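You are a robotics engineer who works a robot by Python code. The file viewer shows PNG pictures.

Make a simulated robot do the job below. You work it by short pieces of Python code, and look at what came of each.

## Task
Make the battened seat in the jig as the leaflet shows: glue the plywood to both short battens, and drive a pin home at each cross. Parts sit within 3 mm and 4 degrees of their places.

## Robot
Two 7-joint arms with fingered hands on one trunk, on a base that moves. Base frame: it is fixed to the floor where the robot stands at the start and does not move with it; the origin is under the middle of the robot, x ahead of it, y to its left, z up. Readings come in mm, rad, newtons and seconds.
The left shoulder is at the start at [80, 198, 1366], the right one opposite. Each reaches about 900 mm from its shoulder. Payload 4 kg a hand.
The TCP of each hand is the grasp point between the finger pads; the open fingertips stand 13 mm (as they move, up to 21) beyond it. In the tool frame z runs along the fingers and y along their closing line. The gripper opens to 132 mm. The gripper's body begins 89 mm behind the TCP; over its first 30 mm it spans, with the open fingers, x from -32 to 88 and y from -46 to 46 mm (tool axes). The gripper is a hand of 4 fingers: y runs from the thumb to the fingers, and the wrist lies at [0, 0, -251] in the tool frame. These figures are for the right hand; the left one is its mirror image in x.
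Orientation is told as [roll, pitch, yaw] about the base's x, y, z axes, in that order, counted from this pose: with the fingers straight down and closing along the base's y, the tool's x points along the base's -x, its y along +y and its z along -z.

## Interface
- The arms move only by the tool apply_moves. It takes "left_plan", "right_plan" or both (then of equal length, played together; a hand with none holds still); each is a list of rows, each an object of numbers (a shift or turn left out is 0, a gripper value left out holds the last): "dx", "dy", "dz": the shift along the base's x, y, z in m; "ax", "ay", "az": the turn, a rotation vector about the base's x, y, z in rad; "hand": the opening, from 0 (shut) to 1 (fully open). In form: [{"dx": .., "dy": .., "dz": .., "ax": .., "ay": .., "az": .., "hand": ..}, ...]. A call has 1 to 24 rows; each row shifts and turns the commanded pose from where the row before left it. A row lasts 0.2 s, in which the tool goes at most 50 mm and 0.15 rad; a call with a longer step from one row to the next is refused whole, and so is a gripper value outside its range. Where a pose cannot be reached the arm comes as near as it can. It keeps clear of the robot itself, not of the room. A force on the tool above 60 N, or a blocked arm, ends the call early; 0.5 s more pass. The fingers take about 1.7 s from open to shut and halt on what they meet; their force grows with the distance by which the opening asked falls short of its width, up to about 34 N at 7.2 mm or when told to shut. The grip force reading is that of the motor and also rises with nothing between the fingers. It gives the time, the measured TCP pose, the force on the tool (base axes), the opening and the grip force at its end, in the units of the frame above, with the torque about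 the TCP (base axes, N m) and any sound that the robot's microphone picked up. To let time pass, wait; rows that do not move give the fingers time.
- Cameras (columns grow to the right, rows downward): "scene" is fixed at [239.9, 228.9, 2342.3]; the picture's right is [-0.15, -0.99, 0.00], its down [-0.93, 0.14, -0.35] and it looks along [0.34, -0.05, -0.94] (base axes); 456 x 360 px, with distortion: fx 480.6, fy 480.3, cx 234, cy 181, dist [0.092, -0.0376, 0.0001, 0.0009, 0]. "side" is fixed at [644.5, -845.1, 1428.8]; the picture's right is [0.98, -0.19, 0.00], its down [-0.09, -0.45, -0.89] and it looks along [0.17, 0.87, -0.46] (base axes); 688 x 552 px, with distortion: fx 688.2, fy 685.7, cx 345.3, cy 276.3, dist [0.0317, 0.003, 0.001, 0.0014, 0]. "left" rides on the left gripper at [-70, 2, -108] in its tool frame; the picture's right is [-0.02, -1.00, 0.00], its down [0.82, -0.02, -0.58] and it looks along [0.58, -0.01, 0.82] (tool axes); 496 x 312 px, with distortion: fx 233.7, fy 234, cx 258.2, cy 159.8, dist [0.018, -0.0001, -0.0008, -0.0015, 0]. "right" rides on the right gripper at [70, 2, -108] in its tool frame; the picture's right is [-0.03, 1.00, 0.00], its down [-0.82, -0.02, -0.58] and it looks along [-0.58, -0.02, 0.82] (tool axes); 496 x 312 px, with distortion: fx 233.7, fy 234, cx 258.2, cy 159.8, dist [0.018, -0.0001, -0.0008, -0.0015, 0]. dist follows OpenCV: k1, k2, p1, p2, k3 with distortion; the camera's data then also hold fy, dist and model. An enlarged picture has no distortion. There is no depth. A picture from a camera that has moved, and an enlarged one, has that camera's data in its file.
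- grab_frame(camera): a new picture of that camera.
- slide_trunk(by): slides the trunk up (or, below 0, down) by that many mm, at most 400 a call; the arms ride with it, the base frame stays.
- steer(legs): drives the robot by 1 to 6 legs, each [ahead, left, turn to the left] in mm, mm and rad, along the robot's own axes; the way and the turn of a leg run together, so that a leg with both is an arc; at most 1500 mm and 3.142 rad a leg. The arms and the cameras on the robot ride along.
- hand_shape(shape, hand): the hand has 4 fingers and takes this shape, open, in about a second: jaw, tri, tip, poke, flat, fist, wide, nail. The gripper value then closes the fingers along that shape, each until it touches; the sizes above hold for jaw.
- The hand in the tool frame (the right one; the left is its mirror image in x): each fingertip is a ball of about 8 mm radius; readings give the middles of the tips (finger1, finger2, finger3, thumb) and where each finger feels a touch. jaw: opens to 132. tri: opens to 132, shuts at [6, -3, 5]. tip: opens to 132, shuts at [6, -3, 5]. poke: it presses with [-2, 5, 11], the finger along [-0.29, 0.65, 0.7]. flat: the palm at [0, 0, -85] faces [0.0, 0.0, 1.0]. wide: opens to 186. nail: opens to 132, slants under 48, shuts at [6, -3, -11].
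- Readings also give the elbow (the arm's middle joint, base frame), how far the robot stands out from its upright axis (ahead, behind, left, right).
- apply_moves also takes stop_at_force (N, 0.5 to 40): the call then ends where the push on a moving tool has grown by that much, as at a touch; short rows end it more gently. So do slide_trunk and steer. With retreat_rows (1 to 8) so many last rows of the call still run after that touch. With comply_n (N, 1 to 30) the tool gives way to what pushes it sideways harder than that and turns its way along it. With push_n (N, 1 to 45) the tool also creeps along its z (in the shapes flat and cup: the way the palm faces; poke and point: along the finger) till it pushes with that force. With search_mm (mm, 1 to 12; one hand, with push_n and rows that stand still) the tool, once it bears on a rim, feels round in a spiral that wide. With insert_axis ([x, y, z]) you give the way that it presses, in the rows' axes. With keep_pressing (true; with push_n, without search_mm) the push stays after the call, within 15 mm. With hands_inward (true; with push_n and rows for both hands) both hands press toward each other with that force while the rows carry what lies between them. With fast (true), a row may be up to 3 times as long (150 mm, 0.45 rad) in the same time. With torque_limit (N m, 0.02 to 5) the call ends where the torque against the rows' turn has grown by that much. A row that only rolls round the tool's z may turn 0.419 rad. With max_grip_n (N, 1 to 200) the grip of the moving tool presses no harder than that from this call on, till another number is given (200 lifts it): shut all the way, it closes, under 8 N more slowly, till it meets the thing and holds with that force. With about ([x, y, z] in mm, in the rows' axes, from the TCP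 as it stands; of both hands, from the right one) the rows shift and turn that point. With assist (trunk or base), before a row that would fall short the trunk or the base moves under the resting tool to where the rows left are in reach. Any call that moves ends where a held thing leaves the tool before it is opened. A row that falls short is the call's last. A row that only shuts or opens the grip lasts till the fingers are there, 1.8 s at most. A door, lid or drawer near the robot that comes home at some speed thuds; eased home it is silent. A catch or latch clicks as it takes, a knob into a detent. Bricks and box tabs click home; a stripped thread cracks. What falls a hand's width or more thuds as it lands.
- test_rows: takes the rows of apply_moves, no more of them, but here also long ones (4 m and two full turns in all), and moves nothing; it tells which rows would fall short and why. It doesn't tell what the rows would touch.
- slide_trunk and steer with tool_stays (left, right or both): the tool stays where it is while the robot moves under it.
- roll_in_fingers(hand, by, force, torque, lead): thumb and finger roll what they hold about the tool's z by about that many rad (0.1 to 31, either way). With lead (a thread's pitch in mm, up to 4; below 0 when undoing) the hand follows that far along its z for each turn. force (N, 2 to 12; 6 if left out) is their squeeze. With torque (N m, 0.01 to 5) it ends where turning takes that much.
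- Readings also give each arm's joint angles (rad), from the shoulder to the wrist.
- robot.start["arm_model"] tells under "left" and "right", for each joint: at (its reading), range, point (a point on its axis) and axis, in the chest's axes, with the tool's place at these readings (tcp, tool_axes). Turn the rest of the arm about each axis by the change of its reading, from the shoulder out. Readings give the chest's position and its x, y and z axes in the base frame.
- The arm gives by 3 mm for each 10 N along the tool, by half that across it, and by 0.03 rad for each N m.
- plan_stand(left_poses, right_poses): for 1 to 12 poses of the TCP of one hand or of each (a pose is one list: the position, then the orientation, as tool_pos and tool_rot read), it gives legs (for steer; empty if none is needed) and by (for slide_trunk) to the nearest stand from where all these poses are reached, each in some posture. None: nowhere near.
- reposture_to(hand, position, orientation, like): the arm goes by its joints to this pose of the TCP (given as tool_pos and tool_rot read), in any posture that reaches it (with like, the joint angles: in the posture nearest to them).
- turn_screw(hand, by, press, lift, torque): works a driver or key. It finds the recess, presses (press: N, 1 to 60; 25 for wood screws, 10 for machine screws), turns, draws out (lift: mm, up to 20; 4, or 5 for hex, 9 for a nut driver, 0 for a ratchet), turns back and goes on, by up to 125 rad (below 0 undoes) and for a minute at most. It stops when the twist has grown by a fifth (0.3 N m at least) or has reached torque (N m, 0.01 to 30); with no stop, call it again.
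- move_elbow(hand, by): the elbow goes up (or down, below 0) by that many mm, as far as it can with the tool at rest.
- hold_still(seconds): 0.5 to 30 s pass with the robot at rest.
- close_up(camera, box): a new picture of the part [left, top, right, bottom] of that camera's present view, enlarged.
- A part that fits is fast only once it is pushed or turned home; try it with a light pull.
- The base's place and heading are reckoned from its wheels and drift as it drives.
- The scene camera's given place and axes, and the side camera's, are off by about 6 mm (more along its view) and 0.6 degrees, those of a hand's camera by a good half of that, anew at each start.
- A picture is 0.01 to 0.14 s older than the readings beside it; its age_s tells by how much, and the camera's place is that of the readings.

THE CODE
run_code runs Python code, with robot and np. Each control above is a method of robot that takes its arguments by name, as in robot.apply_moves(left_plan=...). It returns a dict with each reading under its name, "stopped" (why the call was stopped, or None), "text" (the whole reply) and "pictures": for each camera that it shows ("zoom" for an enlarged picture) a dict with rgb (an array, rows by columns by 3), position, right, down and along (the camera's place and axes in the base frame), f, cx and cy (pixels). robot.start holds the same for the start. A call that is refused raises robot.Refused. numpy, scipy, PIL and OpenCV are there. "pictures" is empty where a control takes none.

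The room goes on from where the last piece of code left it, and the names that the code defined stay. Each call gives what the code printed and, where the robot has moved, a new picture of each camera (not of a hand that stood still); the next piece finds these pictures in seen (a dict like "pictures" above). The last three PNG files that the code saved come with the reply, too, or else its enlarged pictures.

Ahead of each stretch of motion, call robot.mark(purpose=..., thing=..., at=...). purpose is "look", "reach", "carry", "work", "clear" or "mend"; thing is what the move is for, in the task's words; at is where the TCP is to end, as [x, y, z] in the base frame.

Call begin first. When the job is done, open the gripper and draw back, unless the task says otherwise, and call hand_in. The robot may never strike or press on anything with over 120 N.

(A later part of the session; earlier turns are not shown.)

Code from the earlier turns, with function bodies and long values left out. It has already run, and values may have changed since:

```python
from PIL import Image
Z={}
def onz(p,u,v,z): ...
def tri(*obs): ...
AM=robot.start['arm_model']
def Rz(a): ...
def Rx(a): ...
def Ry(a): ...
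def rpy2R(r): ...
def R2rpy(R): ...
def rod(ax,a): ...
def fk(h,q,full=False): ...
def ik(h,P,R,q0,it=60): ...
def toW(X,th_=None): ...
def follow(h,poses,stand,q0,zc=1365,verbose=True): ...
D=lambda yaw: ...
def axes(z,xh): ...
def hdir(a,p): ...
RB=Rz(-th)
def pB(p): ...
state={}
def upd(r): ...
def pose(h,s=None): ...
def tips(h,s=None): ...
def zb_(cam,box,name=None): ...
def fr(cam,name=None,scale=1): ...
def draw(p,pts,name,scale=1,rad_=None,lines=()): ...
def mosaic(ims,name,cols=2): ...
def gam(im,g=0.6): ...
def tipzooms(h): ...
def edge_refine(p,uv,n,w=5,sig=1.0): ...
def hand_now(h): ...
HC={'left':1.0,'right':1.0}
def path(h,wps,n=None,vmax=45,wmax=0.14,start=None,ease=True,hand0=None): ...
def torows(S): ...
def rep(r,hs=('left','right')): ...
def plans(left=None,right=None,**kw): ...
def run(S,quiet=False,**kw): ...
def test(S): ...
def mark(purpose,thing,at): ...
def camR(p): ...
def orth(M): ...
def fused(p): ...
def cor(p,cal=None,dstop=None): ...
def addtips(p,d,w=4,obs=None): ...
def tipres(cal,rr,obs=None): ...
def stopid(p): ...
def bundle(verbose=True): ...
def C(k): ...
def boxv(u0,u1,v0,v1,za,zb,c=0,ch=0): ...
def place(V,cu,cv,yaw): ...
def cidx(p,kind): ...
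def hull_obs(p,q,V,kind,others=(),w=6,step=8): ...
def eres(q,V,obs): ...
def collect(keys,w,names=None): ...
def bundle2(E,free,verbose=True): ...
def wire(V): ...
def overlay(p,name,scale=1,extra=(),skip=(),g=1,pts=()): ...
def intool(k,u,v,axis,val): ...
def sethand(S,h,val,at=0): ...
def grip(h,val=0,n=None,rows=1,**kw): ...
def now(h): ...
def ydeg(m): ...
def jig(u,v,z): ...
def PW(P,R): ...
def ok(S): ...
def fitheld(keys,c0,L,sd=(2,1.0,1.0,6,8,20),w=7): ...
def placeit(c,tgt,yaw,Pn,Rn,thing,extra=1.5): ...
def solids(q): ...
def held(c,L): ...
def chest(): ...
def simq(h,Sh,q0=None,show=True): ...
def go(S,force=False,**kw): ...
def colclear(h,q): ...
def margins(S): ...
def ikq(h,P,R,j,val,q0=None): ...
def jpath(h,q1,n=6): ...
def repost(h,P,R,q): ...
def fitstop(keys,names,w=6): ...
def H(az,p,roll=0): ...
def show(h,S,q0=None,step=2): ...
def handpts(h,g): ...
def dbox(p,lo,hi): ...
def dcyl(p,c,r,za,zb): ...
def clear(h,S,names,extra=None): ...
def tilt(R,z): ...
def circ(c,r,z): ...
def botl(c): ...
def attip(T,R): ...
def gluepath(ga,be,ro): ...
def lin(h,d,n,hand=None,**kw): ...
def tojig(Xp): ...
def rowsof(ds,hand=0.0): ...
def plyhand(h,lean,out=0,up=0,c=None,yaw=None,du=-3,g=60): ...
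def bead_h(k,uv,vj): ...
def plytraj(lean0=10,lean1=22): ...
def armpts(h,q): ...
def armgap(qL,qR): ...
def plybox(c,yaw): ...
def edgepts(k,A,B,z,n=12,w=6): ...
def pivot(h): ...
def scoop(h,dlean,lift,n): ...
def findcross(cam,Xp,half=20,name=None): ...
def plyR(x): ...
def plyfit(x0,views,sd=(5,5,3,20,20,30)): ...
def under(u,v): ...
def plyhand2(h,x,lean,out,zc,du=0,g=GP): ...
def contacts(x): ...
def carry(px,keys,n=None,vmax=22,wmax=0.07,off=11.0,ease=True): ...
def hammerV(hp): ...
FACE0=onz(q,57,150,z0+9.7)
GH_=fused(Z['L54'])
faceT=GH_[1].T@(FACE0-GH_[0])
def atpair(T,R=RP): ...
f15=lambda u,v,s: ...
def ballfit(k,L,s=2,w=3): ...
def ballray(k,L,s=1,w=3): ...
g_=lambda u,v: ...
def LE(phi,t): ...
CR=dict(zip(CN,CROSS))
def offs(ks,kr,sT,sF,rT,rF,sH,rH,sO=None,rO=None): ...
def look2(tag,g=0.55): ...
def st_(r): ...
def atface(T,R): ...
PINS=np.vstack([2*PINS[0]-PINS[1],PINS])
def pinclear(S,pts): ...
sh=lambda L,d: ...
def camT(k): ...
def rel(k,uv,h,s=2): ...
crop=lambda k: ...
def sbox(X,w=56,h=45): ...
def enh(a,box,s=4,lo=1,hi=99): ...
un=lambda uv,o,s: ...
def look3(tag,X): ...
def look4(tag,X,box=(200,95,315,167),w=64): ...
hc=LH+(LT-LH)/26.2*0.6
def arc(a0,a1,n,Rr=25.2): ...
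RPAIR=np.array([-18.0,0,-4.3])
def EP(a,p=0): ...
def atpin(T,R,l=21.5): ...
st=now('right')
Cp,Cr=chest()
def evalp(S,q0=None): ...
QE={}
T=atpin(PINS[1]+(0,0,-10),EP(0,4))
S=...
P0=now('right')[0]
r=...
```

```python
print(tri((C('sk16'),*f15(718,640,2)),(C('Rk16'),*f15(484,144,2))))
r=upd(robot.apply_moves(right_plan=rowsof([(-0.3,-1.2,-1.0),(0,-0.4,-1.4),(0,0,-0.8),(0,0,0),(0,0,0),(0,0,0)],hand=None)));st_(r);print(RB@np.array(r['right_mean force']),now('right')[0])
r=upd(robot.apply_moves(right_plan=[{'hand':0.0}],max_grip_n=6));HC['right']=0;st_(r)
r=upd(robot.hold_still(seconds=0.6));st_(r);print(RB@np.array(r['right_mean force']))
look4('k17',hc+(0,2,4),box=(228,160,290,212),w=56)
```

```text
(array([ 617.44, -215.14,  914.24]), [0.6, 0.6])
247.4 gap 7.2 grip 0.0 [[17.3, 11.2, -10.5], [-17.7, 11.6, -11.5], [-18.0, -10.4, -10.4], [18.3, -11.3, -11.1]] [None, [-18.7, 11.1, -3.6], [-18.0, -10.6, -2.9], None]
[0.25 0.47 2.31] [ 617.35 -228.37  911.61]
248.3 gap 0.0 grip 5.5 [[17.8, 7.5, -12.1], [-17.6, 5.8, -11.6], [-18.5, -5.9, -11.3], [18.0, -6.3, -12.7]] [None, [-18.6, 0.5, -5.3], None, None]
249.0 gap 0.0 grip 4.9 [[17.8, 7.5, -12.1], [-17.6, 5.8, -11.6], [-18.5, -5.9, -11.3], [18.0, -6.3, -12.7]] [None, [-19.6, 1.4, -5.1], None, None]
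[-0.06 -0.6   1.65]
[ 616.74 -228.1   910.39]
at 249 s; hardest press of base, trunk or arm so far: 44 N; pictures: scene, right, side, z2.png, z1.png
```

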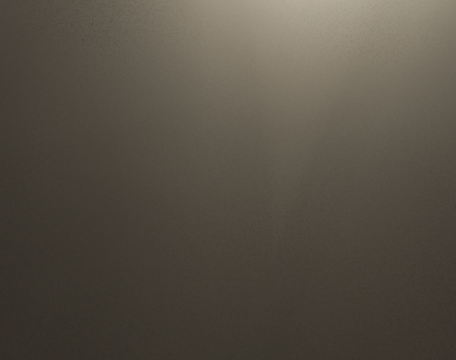

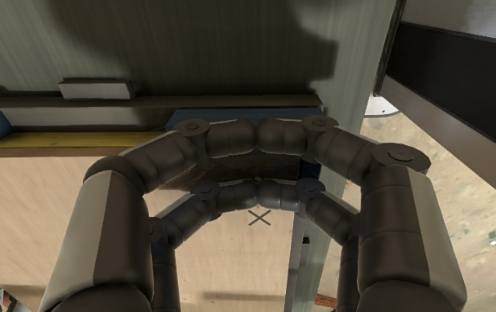

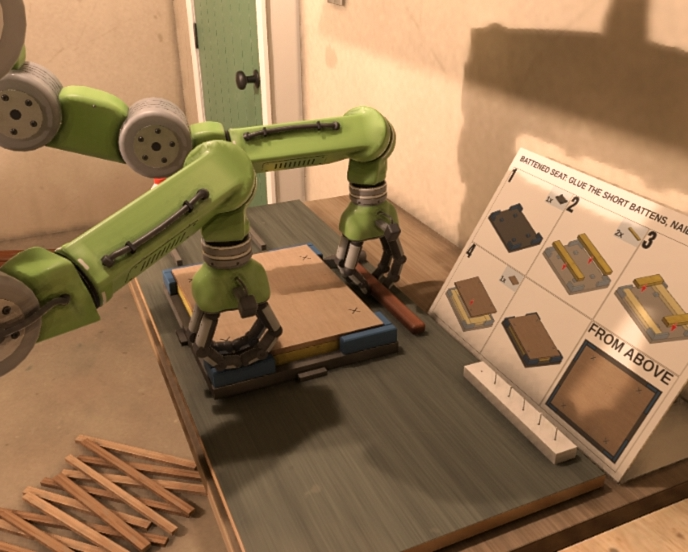

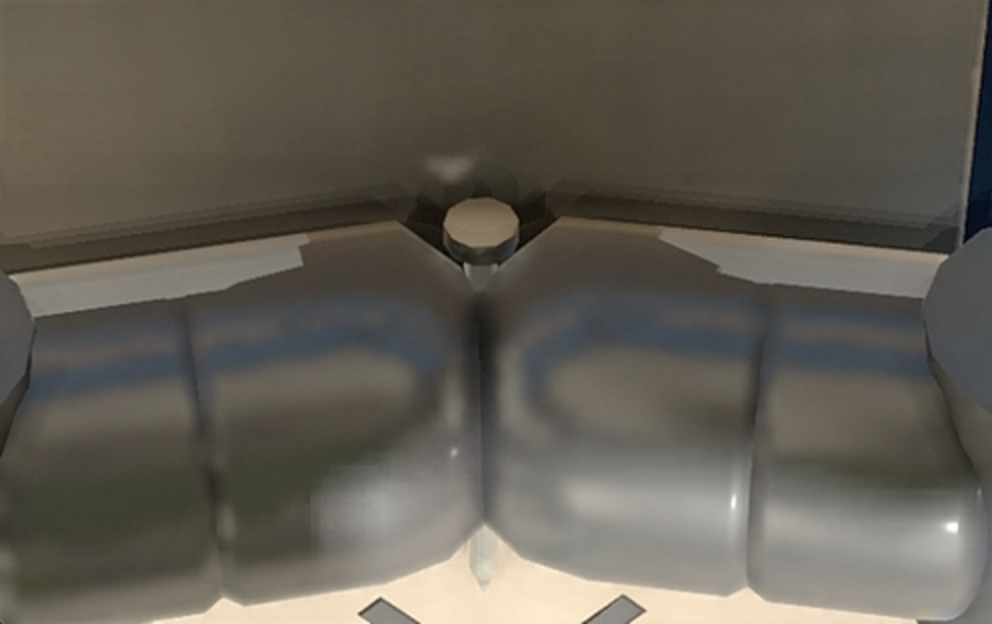

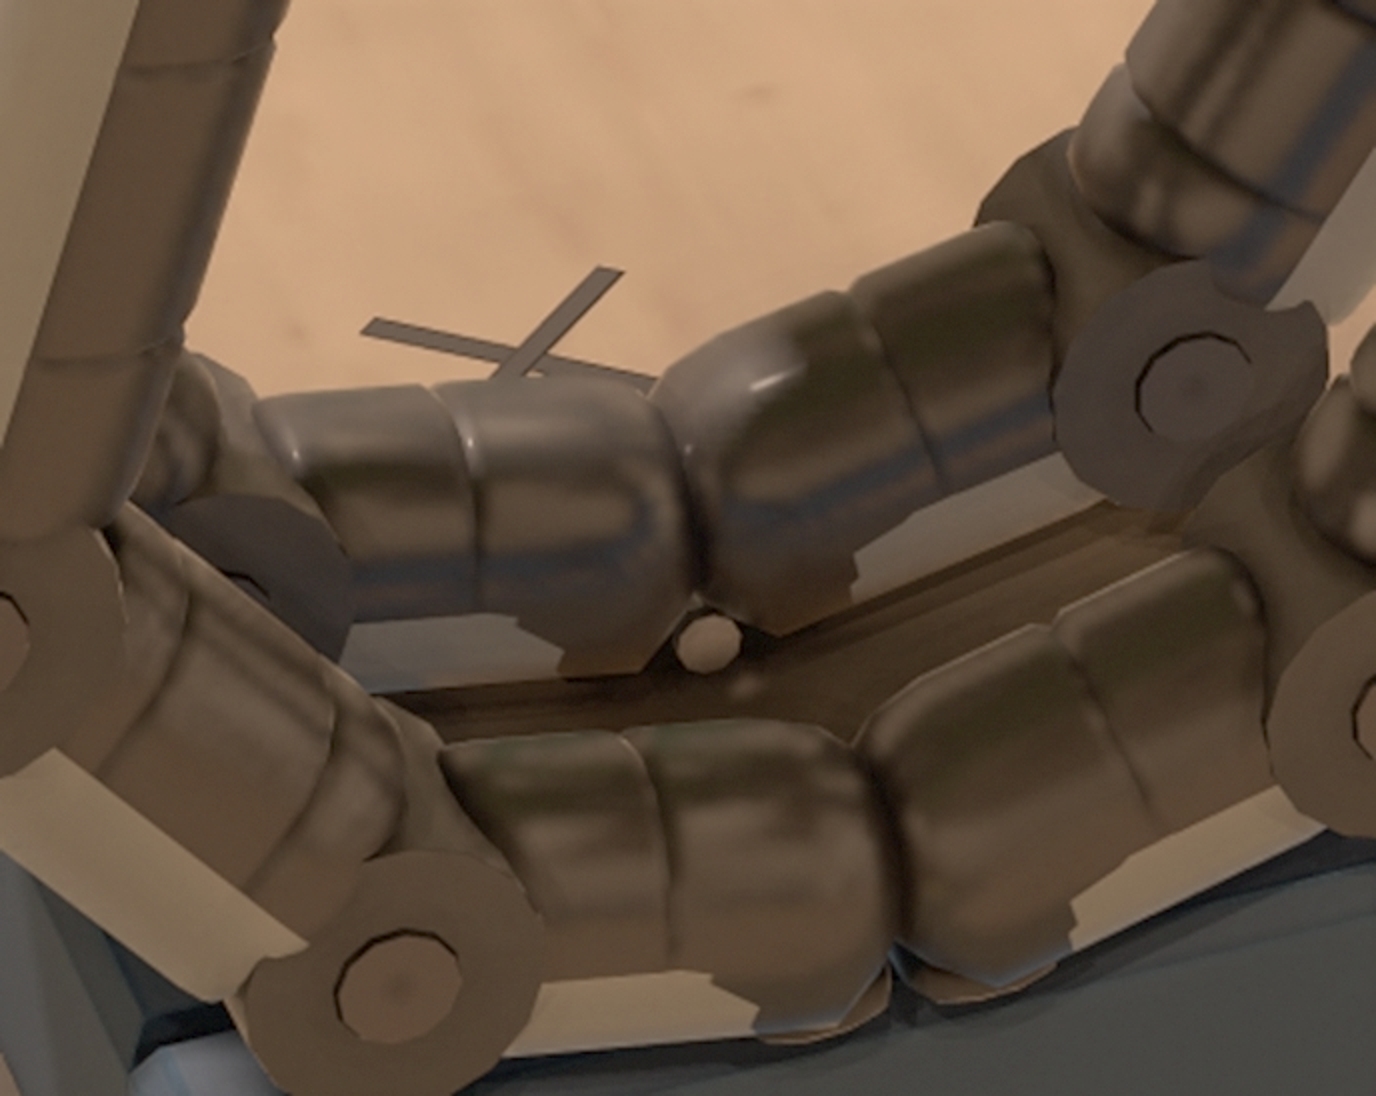

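```python
r=upd(robot.apply_moves(right_plan=[{'hand':0.0}],max_grip_n=10));st_(r)
r=upd(robot.hold_still(seconds=0.5));st_(r)
mark('carry','pin',now('right')[0]+(0,0,12))
r=upd(robot.apply_moves(right_plan=rowsof([(0,0,2),(0,0,4),(0,0,4),(0,0,2)],hand=None)));st_(r)
look4('k18',hc+(0,2,14),box=(228,160,290,212),w=56)
```

```text
249.2 gap 0.0 grip 4.8 [[17.8, 7.5, -12.1], [-17.6, 5.8, -11.6], [-18.5, -5.9, -11.3], [18.0, -6.3, -12.7]] [None, [-18.4, 0.9, -5.7], None, None]
249.7 gap 0.0 grip 5.0 [[17.8, 7.5, -12.1], [-17.6, 5.8, -11.6], [-18.5, -5.9, -11.3], [18.0, -6.3, -12.7]] [None, [-18.9, 0.1, -4.9], None, None]
250.8 gap 0.0 grip 5.1 [[17.8, 7.5, -12.1], [-17.6, 5.8, -11.6], [-18.5, -5.9, -11.3], [18.0, -6.3, -12.7]] [None, [-18.2, -0.2, -4.7], None, None]
[ 616.75 -228.74  921.23]
at 251 s; hardest press of base, trunk or arm so far: 44 N; pictures: scene, right, side, z2.png, z1.png
```

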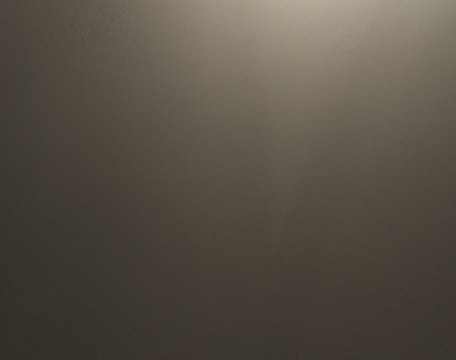

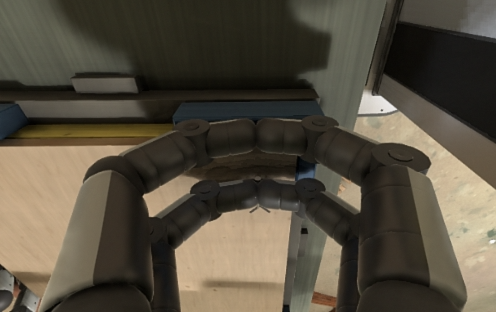

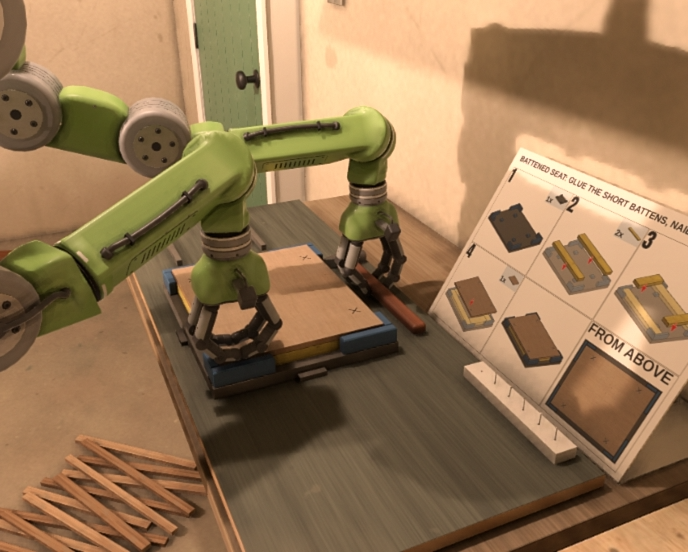

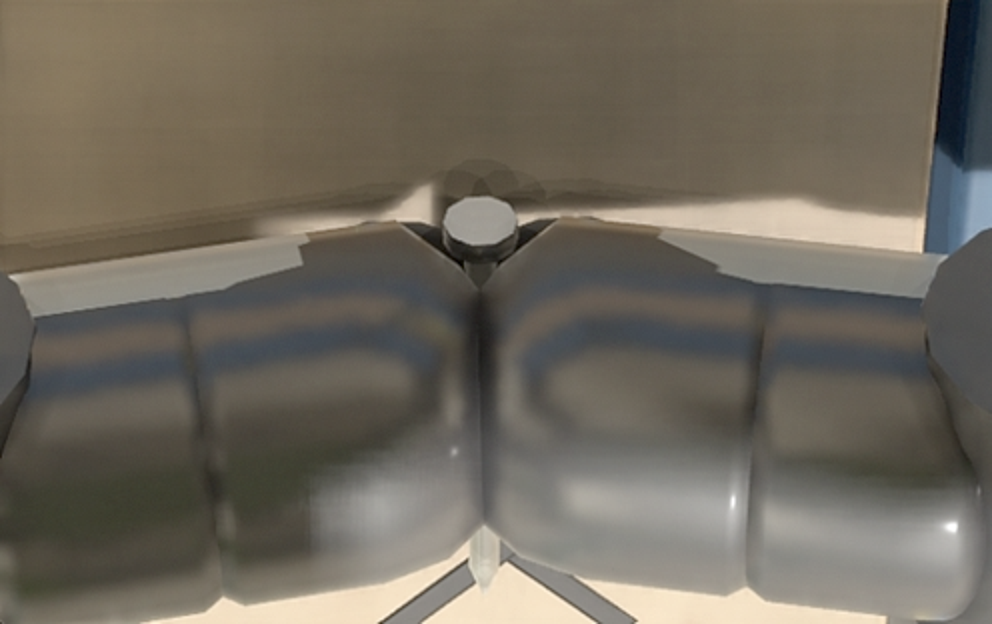

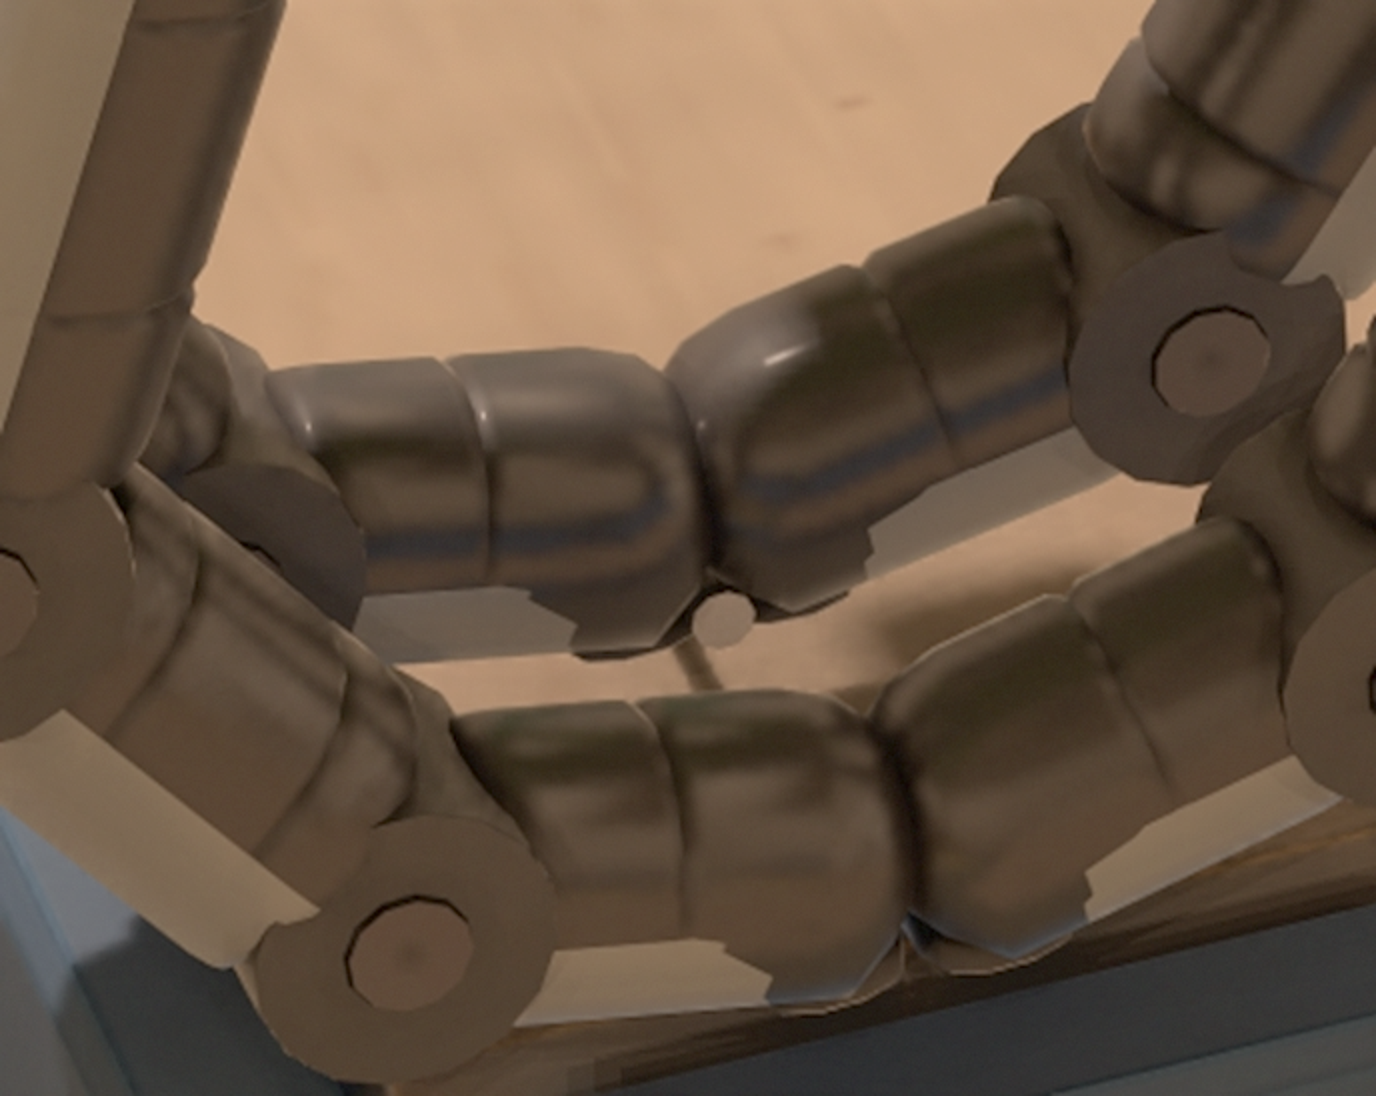

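```python
r=upd(robot.apply_moves(right_plan=[{'hand':0.0}],max_grip_n=200));st_(r)
r=upd(robot.hold_still(seconds=1.0));st_(r);print([l for l in r['text'].split('\n') if 'right' in l])
look4('k19',hc+(0,2,14),box=(228,160,290,212),w=56)
```

```text
251.1 gap 0.0 grip 4.8 [[17.8, 7.5, -12.1], [-17.6, 5.8, -11.6], [-18.5, -5.9, -11.3], [18.0, -6.3, -12.7]] [None, [-19.8, -0.2, -4.9], None, None]
252.1 gap 0.0 grip 5.1 [[17.8, 7.5, -12.1], [-17.6, 5.8, -11.6], [-18.5, -5.9, -11.3], [18.0, -6.3, -12.7]] [None, [-19.0, 0.3, -4.9], None, None]
['right_tool_pos: [653.4, -74.8, 921.2]', 'right_tool_rot: [-0.001, 0.0, 1.812]', 'right_contact_force: [0.7, 0.4, 0.4]', 'right_mean force: [-0.13, 0.27, -0.08]', 'right_torque: [0.04, 0.02, 0.0]', 'right_finger_gap: 0.0', 'right_grasp_force: 5.1', 'right_shape: nail', 'right_fingertips: [[17.8, 7.5, -12.1], [-17.6, 5.8, -11.6], [-18.5, -5.9, -11.3], [18.0, -6.3, -12.7]]', 'right_touch: [-, [-19.0, 0.3, -4.9], -, -]', 'right_joint angles: [-0.473, -0.892, 1.321, 1.414, 2.278, 2.334, -0.389]', 'right_elbow: [422.0, -277.1, 1128.3]']
[ 616.95 -228.8   921.23]
at 252 s; hardest press of base, trunk or arm so far: 44 N; pictures: scene, side, z2.png, z1.png
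```

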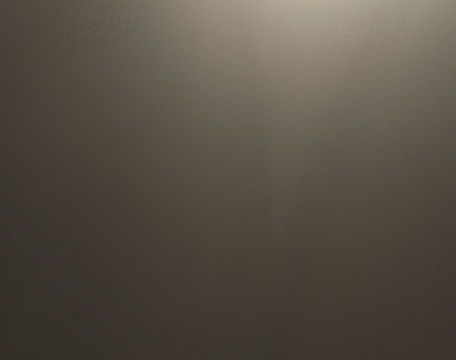

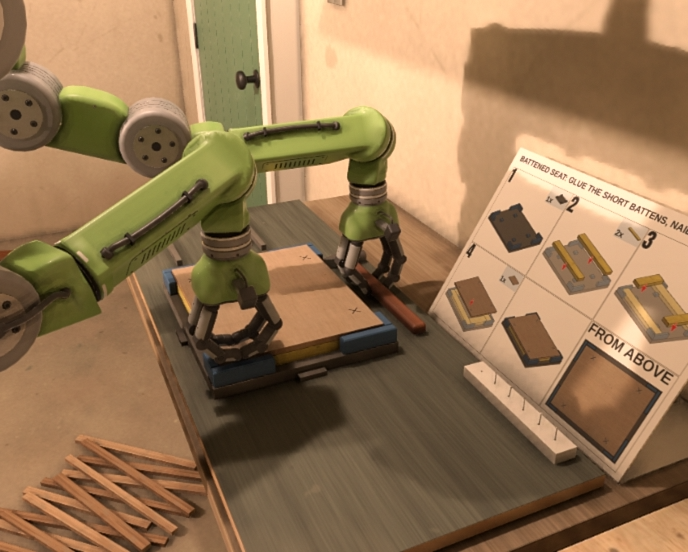

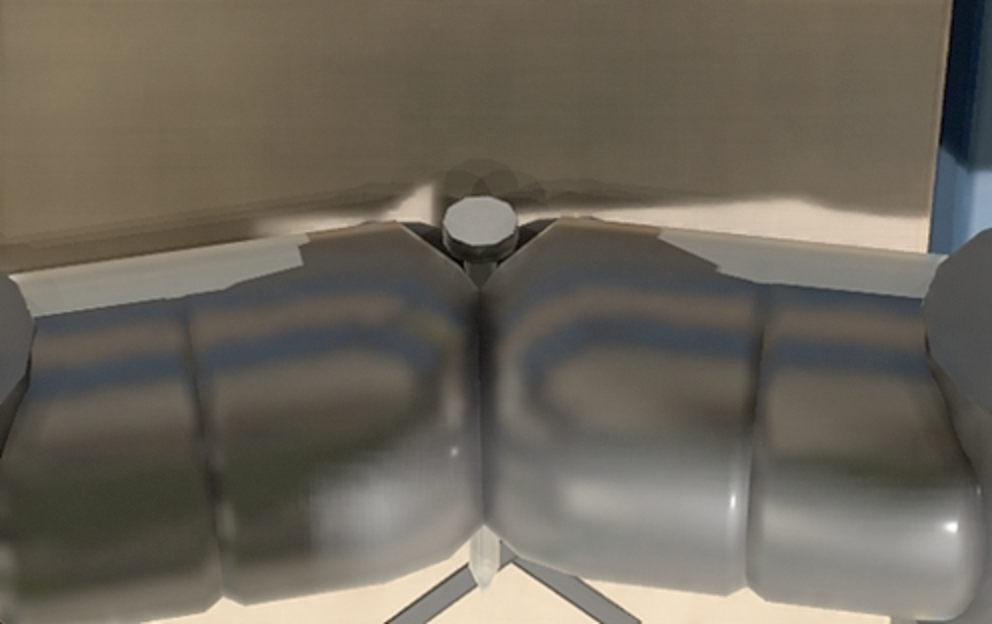

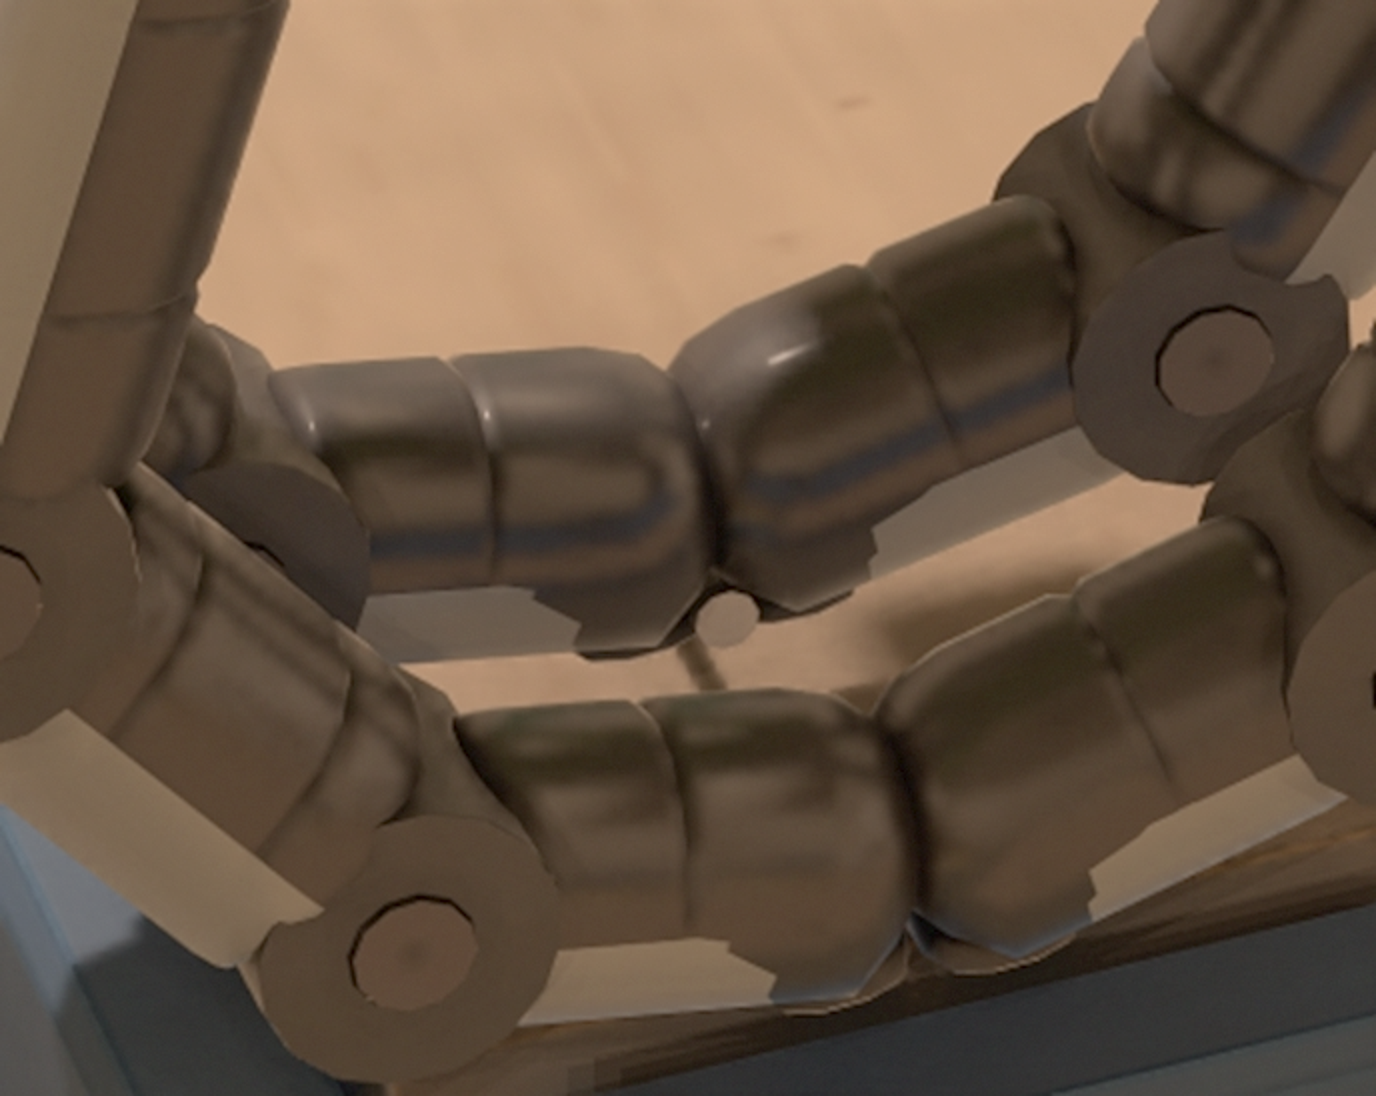

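```python
Z['Lh1']=zb_('left',[200,218,316,290]);Image.fromarray(gam(Z['Lh1']['rgb'],0.55)).resize((1488,936),Image.BICUBIC).save('z2.png')
print([k for k in Z if k[0]=='L'],faceT,GH_,FACE0)
fr('side','side.png',2)
```

```text
['L1', 'L2', 'L3', 'L4', 'L5', 'L6', 'L7', 'L8', 'L9', 'L10', 'L11', 'L12', 'L13', 'L14', 'L15', 'L16', 'L17', 'L18', 'L19', 'L20', 'L21', 'L22', 'L23', 'L24', 'L25', 'L26', 'L27', 'L28', 'L29', 'L30', 'L31', 'L32', 'L33', 'L34', 'L35', 'L36', 'L37', 'L38', 'L39', 'L40', 'L41', 'L42', 'L43', 'L44', 'L45', 'L46', 'L47', 'L48', 'L49', 'L50', 'L51', 'L52', 'L53', 'L54', 'Lh1'] [106.71  40.05   8.37] (array([901.27, -62.91, 884.9 ]), array([[ 0.01,  1.  ,  0.05],
       [ 1.  , -0.02,  0.  ],
       [ 0.  ,  0.05, -1.  ]])) [943.28  43.2  878.98]
at 252 s; hardest press of base, trunk or arm so far: 44 N; pictures: z2.png, side.png
```

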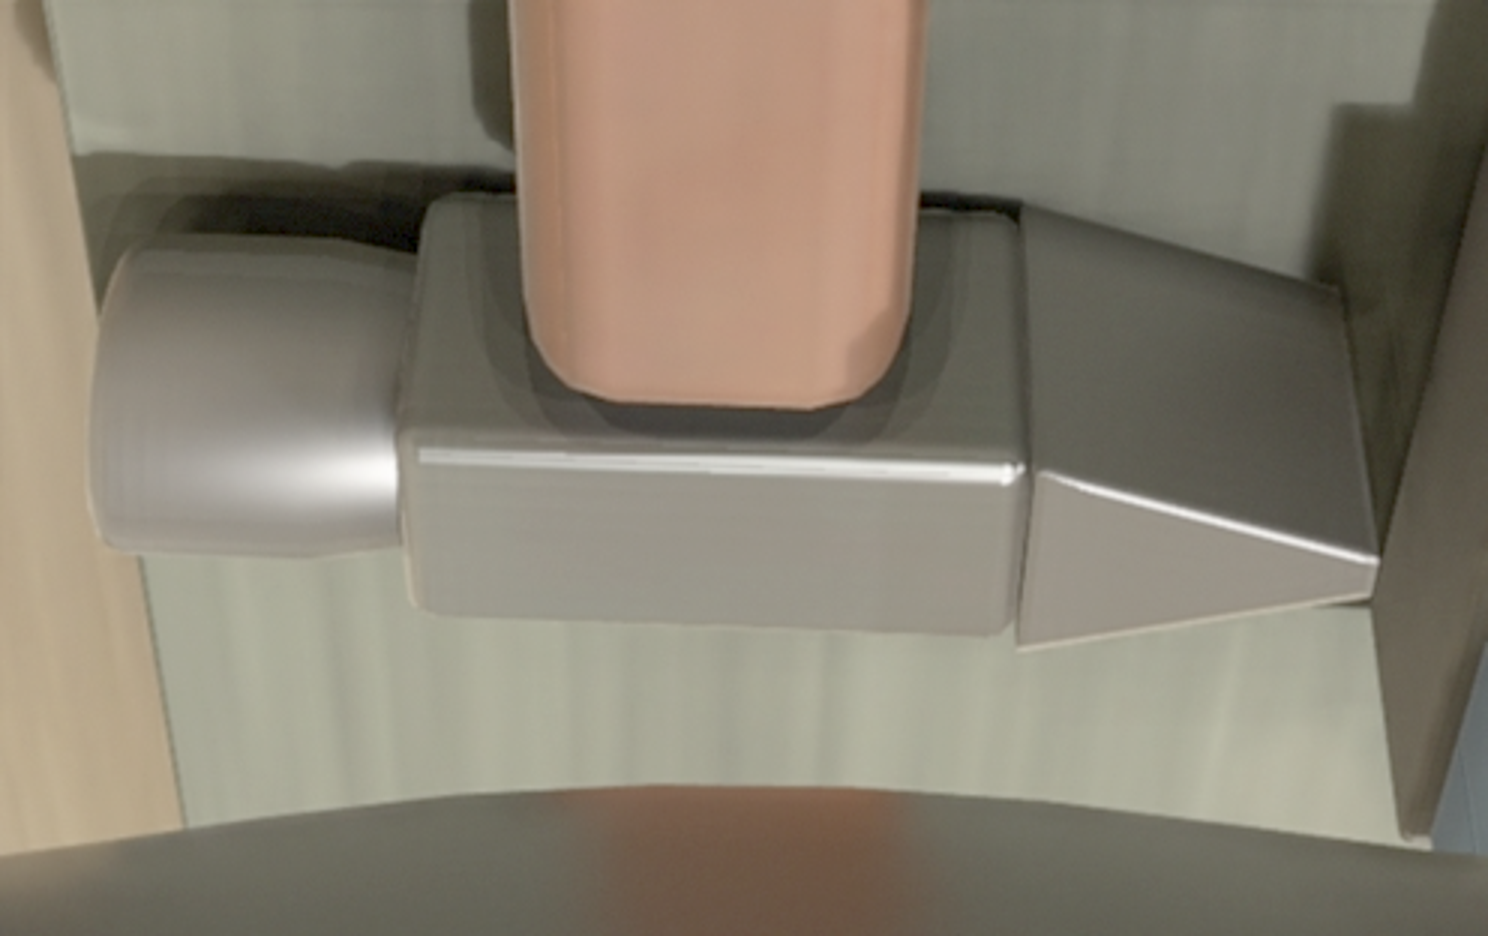

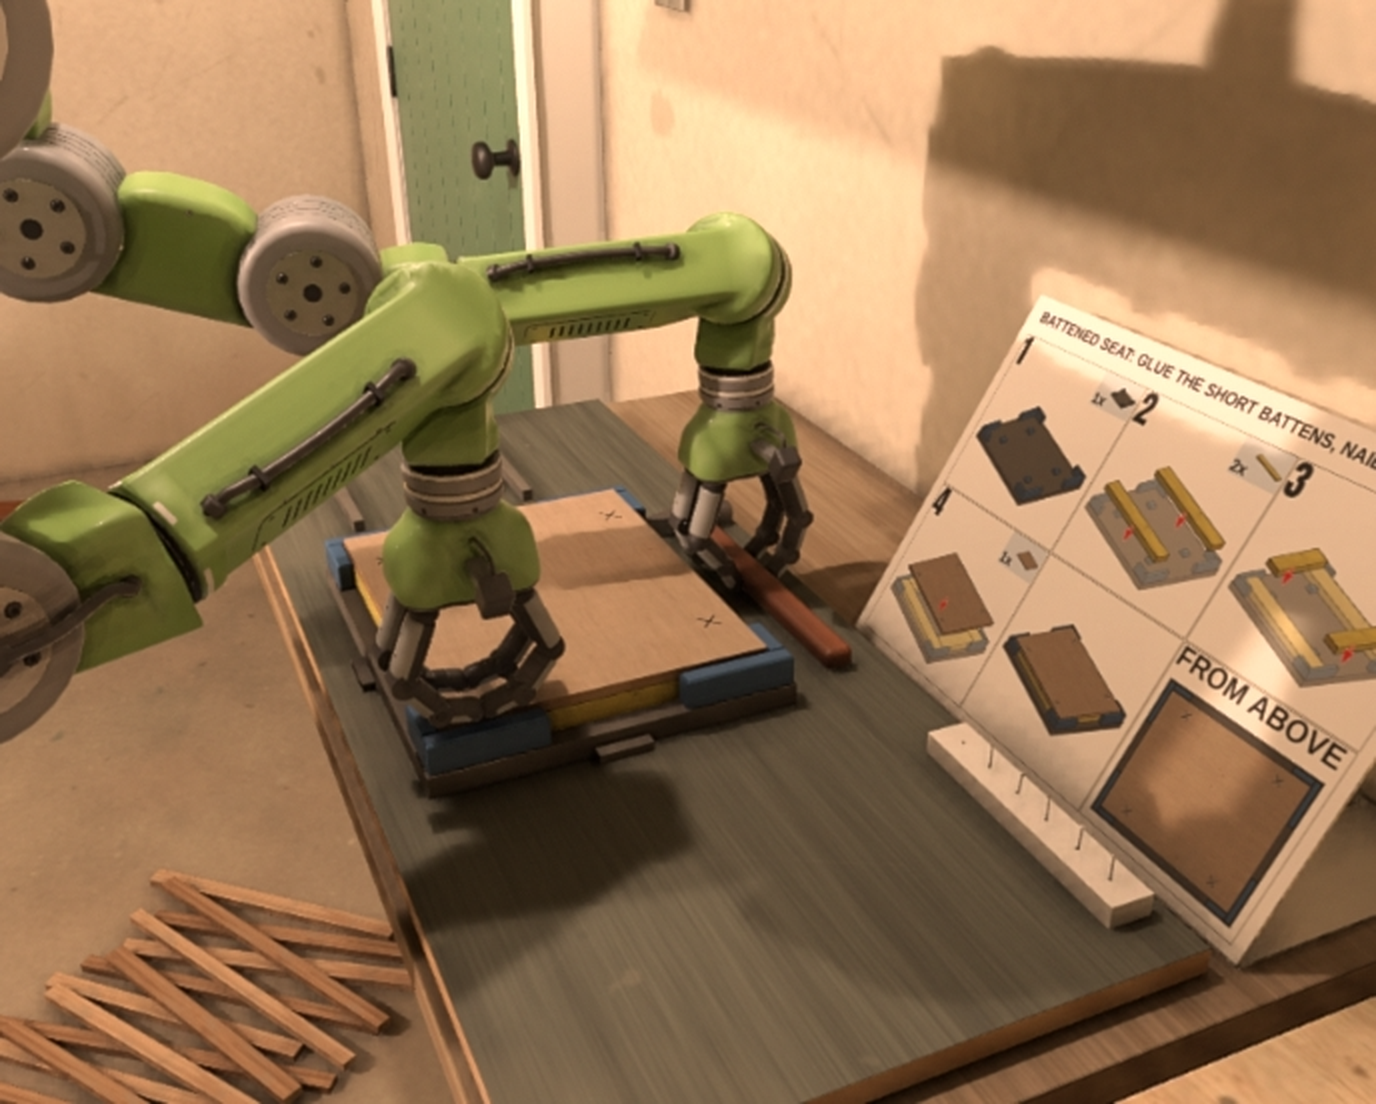

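```python
q=C('Lh1');PL,RL=q['toolf'];s3=lambda u,v:f15(u,v,3)
for n,uv,z in(('peen top near',(1378,562),888.3),('peen top far',(1374,597),888.3),('peen bottom near',(1340,288),869.3),('base top near',(1035,470),888.3),('base top far',(1019,652),888.3),('base bottom near',(1024,203),869.3),('body top near L',(405,450),888.3),('body top far L',(415,612),888.3)):
    X=onz(q,*s3(*uv),z);print(n,X,RL.T@(X-PL))
print(PL)
st=now('right');best=[]
def score(S,h='right',q0=None):
    Q=simq(h,S,q0,show=False);Cp,Cr=chest();p,rr=fk(h,Q[-1])[:2];e=np.linalg.norm(Cr@p+Cp-S[-1][0])
    m=min((Q[:,1].min()+1.15)/0.2,(1.658-Q[:,2].max())/0.15,(Q[:,2].min()+0.45)/0.15,(2.565-Q[:,3].max())/0.2,(2.86-np.abs(Q[:,4:6]).max())/0.15,(3-np.abs(Q[:,6]).max())/0.15,(1.867-np.abs(Q[:,0]).max())/0.2,min(colclear(h,x) for x in Q)/30,2-e,0.35/np.abs(np.diff(Q,axis=0)).max())
    return m,Q
T=atpin(CR['NR']+(0,0,8),EP(20,2));rng=np.random.default_rng(0)
for k in range(60):
    f1,f2=rng.uniform(0.2,0.6),rng.uniform(0.4,0.8);g1,g2=rng.uniform(0.55,0.9),rng.uniform(0.75,0.95)
    W=[(st[0]+(rng.uniform(5,40),rng.uniform(0,15),22),LE(-90+110*0.08,-88*0.08),None),(np.array([rng.uniform(640,720),rng.uniform(-230,-150),rng.uniform(962,975)]),LE(-90+110*f1,-88*f2),None),(T[0]+(rng.uniform(5,30),0,12),LE(-90+110*g1,-88*g2),None),(T[0],T[1],None)]
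    S=path('right',W,start=st);m,Q=score(S);best.append((m,len(S),W,Q))
best.sort(key=lambda x:-x[0])
for m,n,W,Q in best[:4]: print(round(m,2),n,np.round(Q[-1],2),np.round(Q.min(0),2),np.round(Q.max(0),2),[np.round(w[0]) for w in W])
```

```text
peen top near [860.41  42.53 888.3 ] [104.49 -42.63  -4.94]
peen top far [860.16  46.41 888.3 ] [108.37 -42.94  -4.95]
peen bottom near [860.89  40.97 869.3 ] [102.92 -43.07  14.06]
base top near [882.41  34.61 888.3 ] [ 96.89 -20.55  -3.86]
base top far [882.15  54.9  888.3 ] [117.17 -21.1   -3.86]
base bottom near [882.68  33.6  869.3 ] [ 95.87 -21.2   15.13]
body top near L [921.46  35.92 888.3 ] [98.77 18.44 -1.93]
body top far L [921.83  54.   888.3 ] [116.85  18.54  -1.9 ]
[901.71 -62.57 885.36]
0.0 21 [-1.4  -1.11  0.77  1.5   1.02  1.28  0.09] [-1.44 -1.15  0.77  0.94  1.02  1.28 -0.64] [-0.47 -0.65  1.48  1.56  2.28  2.43  0.09] [array([ 656., -216.,  943.]), array([ 702., -159.,  970.]), array([ 636., -180.,  972.]), array([ 622., -180.,  960.])]
0.0 22 [-1.4  -1.08  0.7   1.55  1.03  1.28  0.08] [-1.4  -1.15  0.7   0.54  1.03  1.28 -0.67] [-0.47 -0.5   1.6   1.64  2.28  2.56  0.08] [array([ 652., -216.,  943.]), array([ 671., -193.,  973.]), array([ 644., -180.,  972.]), array([ 622., -180.,  960.])]
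-0.0 21 [-1.4  -1.08  0.71  1.54  1.03  1.28  0.08] [-1.43 -1.15  0.71  0.78  1.03  1.28 -0.66] [-0.47 -0.7   1.55  1.64  2.28  2.43  0.08] [array([ 646., -224.,  943.]), array([ 654., -176.,  967.]), array([ 635., -180.,  972.]), array([ 622., -180.,  960.])]
-0.0 22 [-1.4  -1.12  0.78  1.49  1.02  1.28  0.1 ] [-1.47 -1.15  0.78  0.56  1.02  1.28 -0.62] [-0.47 -0.54  1.54  1.54  2.28  2.44  0.1 ] [array([ 652., -218.,  943.]), array([ 664., -169.,  969.]), array([ 630., -180.,  972.]), array([ 622., -180.,  960.])]
at 252 s; hardest press of base, trunk or arm so far: 44 N; pictures: none, as the robot has not moved
```

```python
p=fr('side');Image.fromarray(gam(p['rgb'],0.7)).resize((1376,1104),Image.BICUBIC).save('z1.png')
p=fr('right');Image.fromarray(gam(p['rgb'],0.7)).resize((992,624),Image.BICUBIC).save('z2.png')
p=fr('left');Image.fromarray(gam(p['rgb'],0.7)).resize((992,624),Image.BICUBIC).save('z3.png')
print({k:state[k] for k in state if k not in('arm_model',) and len(str(state[k]))<200})
print(AM['right']['range'])
```

```text
{'stopped': None, 't': 252.1, 'left_tool_pos': [890.3, 156.2, 885.3], 'left_tool_rot': [0.05, 0.003, -1.344], 'left_contact_force': [0.2, 0.0, -0.6], 'left_torque': [-0.12, 0.02, -0.03], 'left_finger_gap': 19.4, 'left_grasp_force': 33.8, 'left_shape': 'jaw', 'left_fingertips': [[-18.3, 17.0, 4.0], [18.5, 15.5, 3.9], [18.3, -15.9, 4.0], [-18.7, -15.9, 4.8]], 'left_joint angles': [-0.197, 0.351, 0.691, 0.583, 0.607, -1.918, 0.799], 'left_elbow': [568.2, 137.7, 1157.1], 'right_tool_pos': [653.4, -74.8, 921.2], 'right_tool_rot': [-0.001, 0.0, 1.812], 'right_contact_force': [0.7, 0.4, 0.4], 'right_torque': [0.04, 0.02, 0.0], 'right_finger_gap': 0.0, 'right_grasp_force': 5.1, 'right_shape': 'nail', 'right_fingertips': [[17.8, 7.5, -12.1], [-17.6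, 5.8, -11.6], [-18.5, -5.9, -11.3], [18.0, -6.3, -12.7]], 'right_joint angles': [-0.473, -0.892, 1.321, 1.414, 2.278, 2.334, -0.389], 'right_elbow': [422.0, -277.1, 1128.3], 'trunk travel left (down, up)': [-775.0, 65.0], 'robot x, y, heading': [318.3, -79.9, 0.242], 'stands out': [668.0, 275.0, 277.0, 334.0], 'chest position': [322.2, -82.2, 1369.2], 'chest axes': [[0.9706, 0.2409, -0.0022], [-0.2409, 0.9706, 0.0001], [0.0021, 0.0004, 1.0]], "left joints allow a turn about the tool's z of": [3.84, -2.269], "right joints allow a turn about the tool's z of": [3.84, -2.618], 'left_mean force': [-0.04, -0.03, -0.38], 'right_mean force': [-0.13, 0.27, -0.08], 'left_touch': [[-18.2, 12.6, 3.9], [18.2, 11.9, 4.9], [17.7, -11.5, 3.2], [-18.2, -11.4, 4.9]], 'left hand out of reach, approached as far as the arm can': "row 5 (row 5: the arm would meet the robot's body; short by 39.0 mm and 0.0 rad)", 'stops so far': 3, 'stopped in row 5 (left hand)': "the arm was blocked (arm near the robot's body); the commanded pose is now the measured one", 'stopped in row 7 (left hand)': "the force on the tool changed by as much as was asked; the commanded pose now lies on the row's line, as far along as the tool got", 'the left upper arm leant on something, up to 46 N': '', 'hardest press of base, trunk or arm so far': '44 N', 'stopped in row 13 (right hand)': 'the arm was blocked; the commanded pose is now the measured one', 'the left upper arm leant on something, up to 19 N': '', 'the left upper arm leant on something, up to 49 N': '', 'stopped in row 2 (right hand)': 'the arm was blocked; the commanded pose is now the measured one', 'stopped in row 4 (left hand)': "the force on the tool changed by as much as was asked; the commanded pose now lies on the row's line, as far along as the tool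 got", 'right_touch': [None, [-19.0, 0.3, -4.9], None, None], 'stopped in row 12 (right hand)': 'the held thing left the tool; the commanded pose is now the measured one'}
[[-1.8675, 1.8675], [-1.15192, 2.16421], [-0.45379, 1.65806], [0.03491, 2.56563], [-2.86234, 2.86234], [-2.86234, 2.86234], [-3.00197, 3.00197]]
at 252 s; hardest press of base, trunk or arm so far: 44 N; pictures: z1.png, z2.png, z3.png
```

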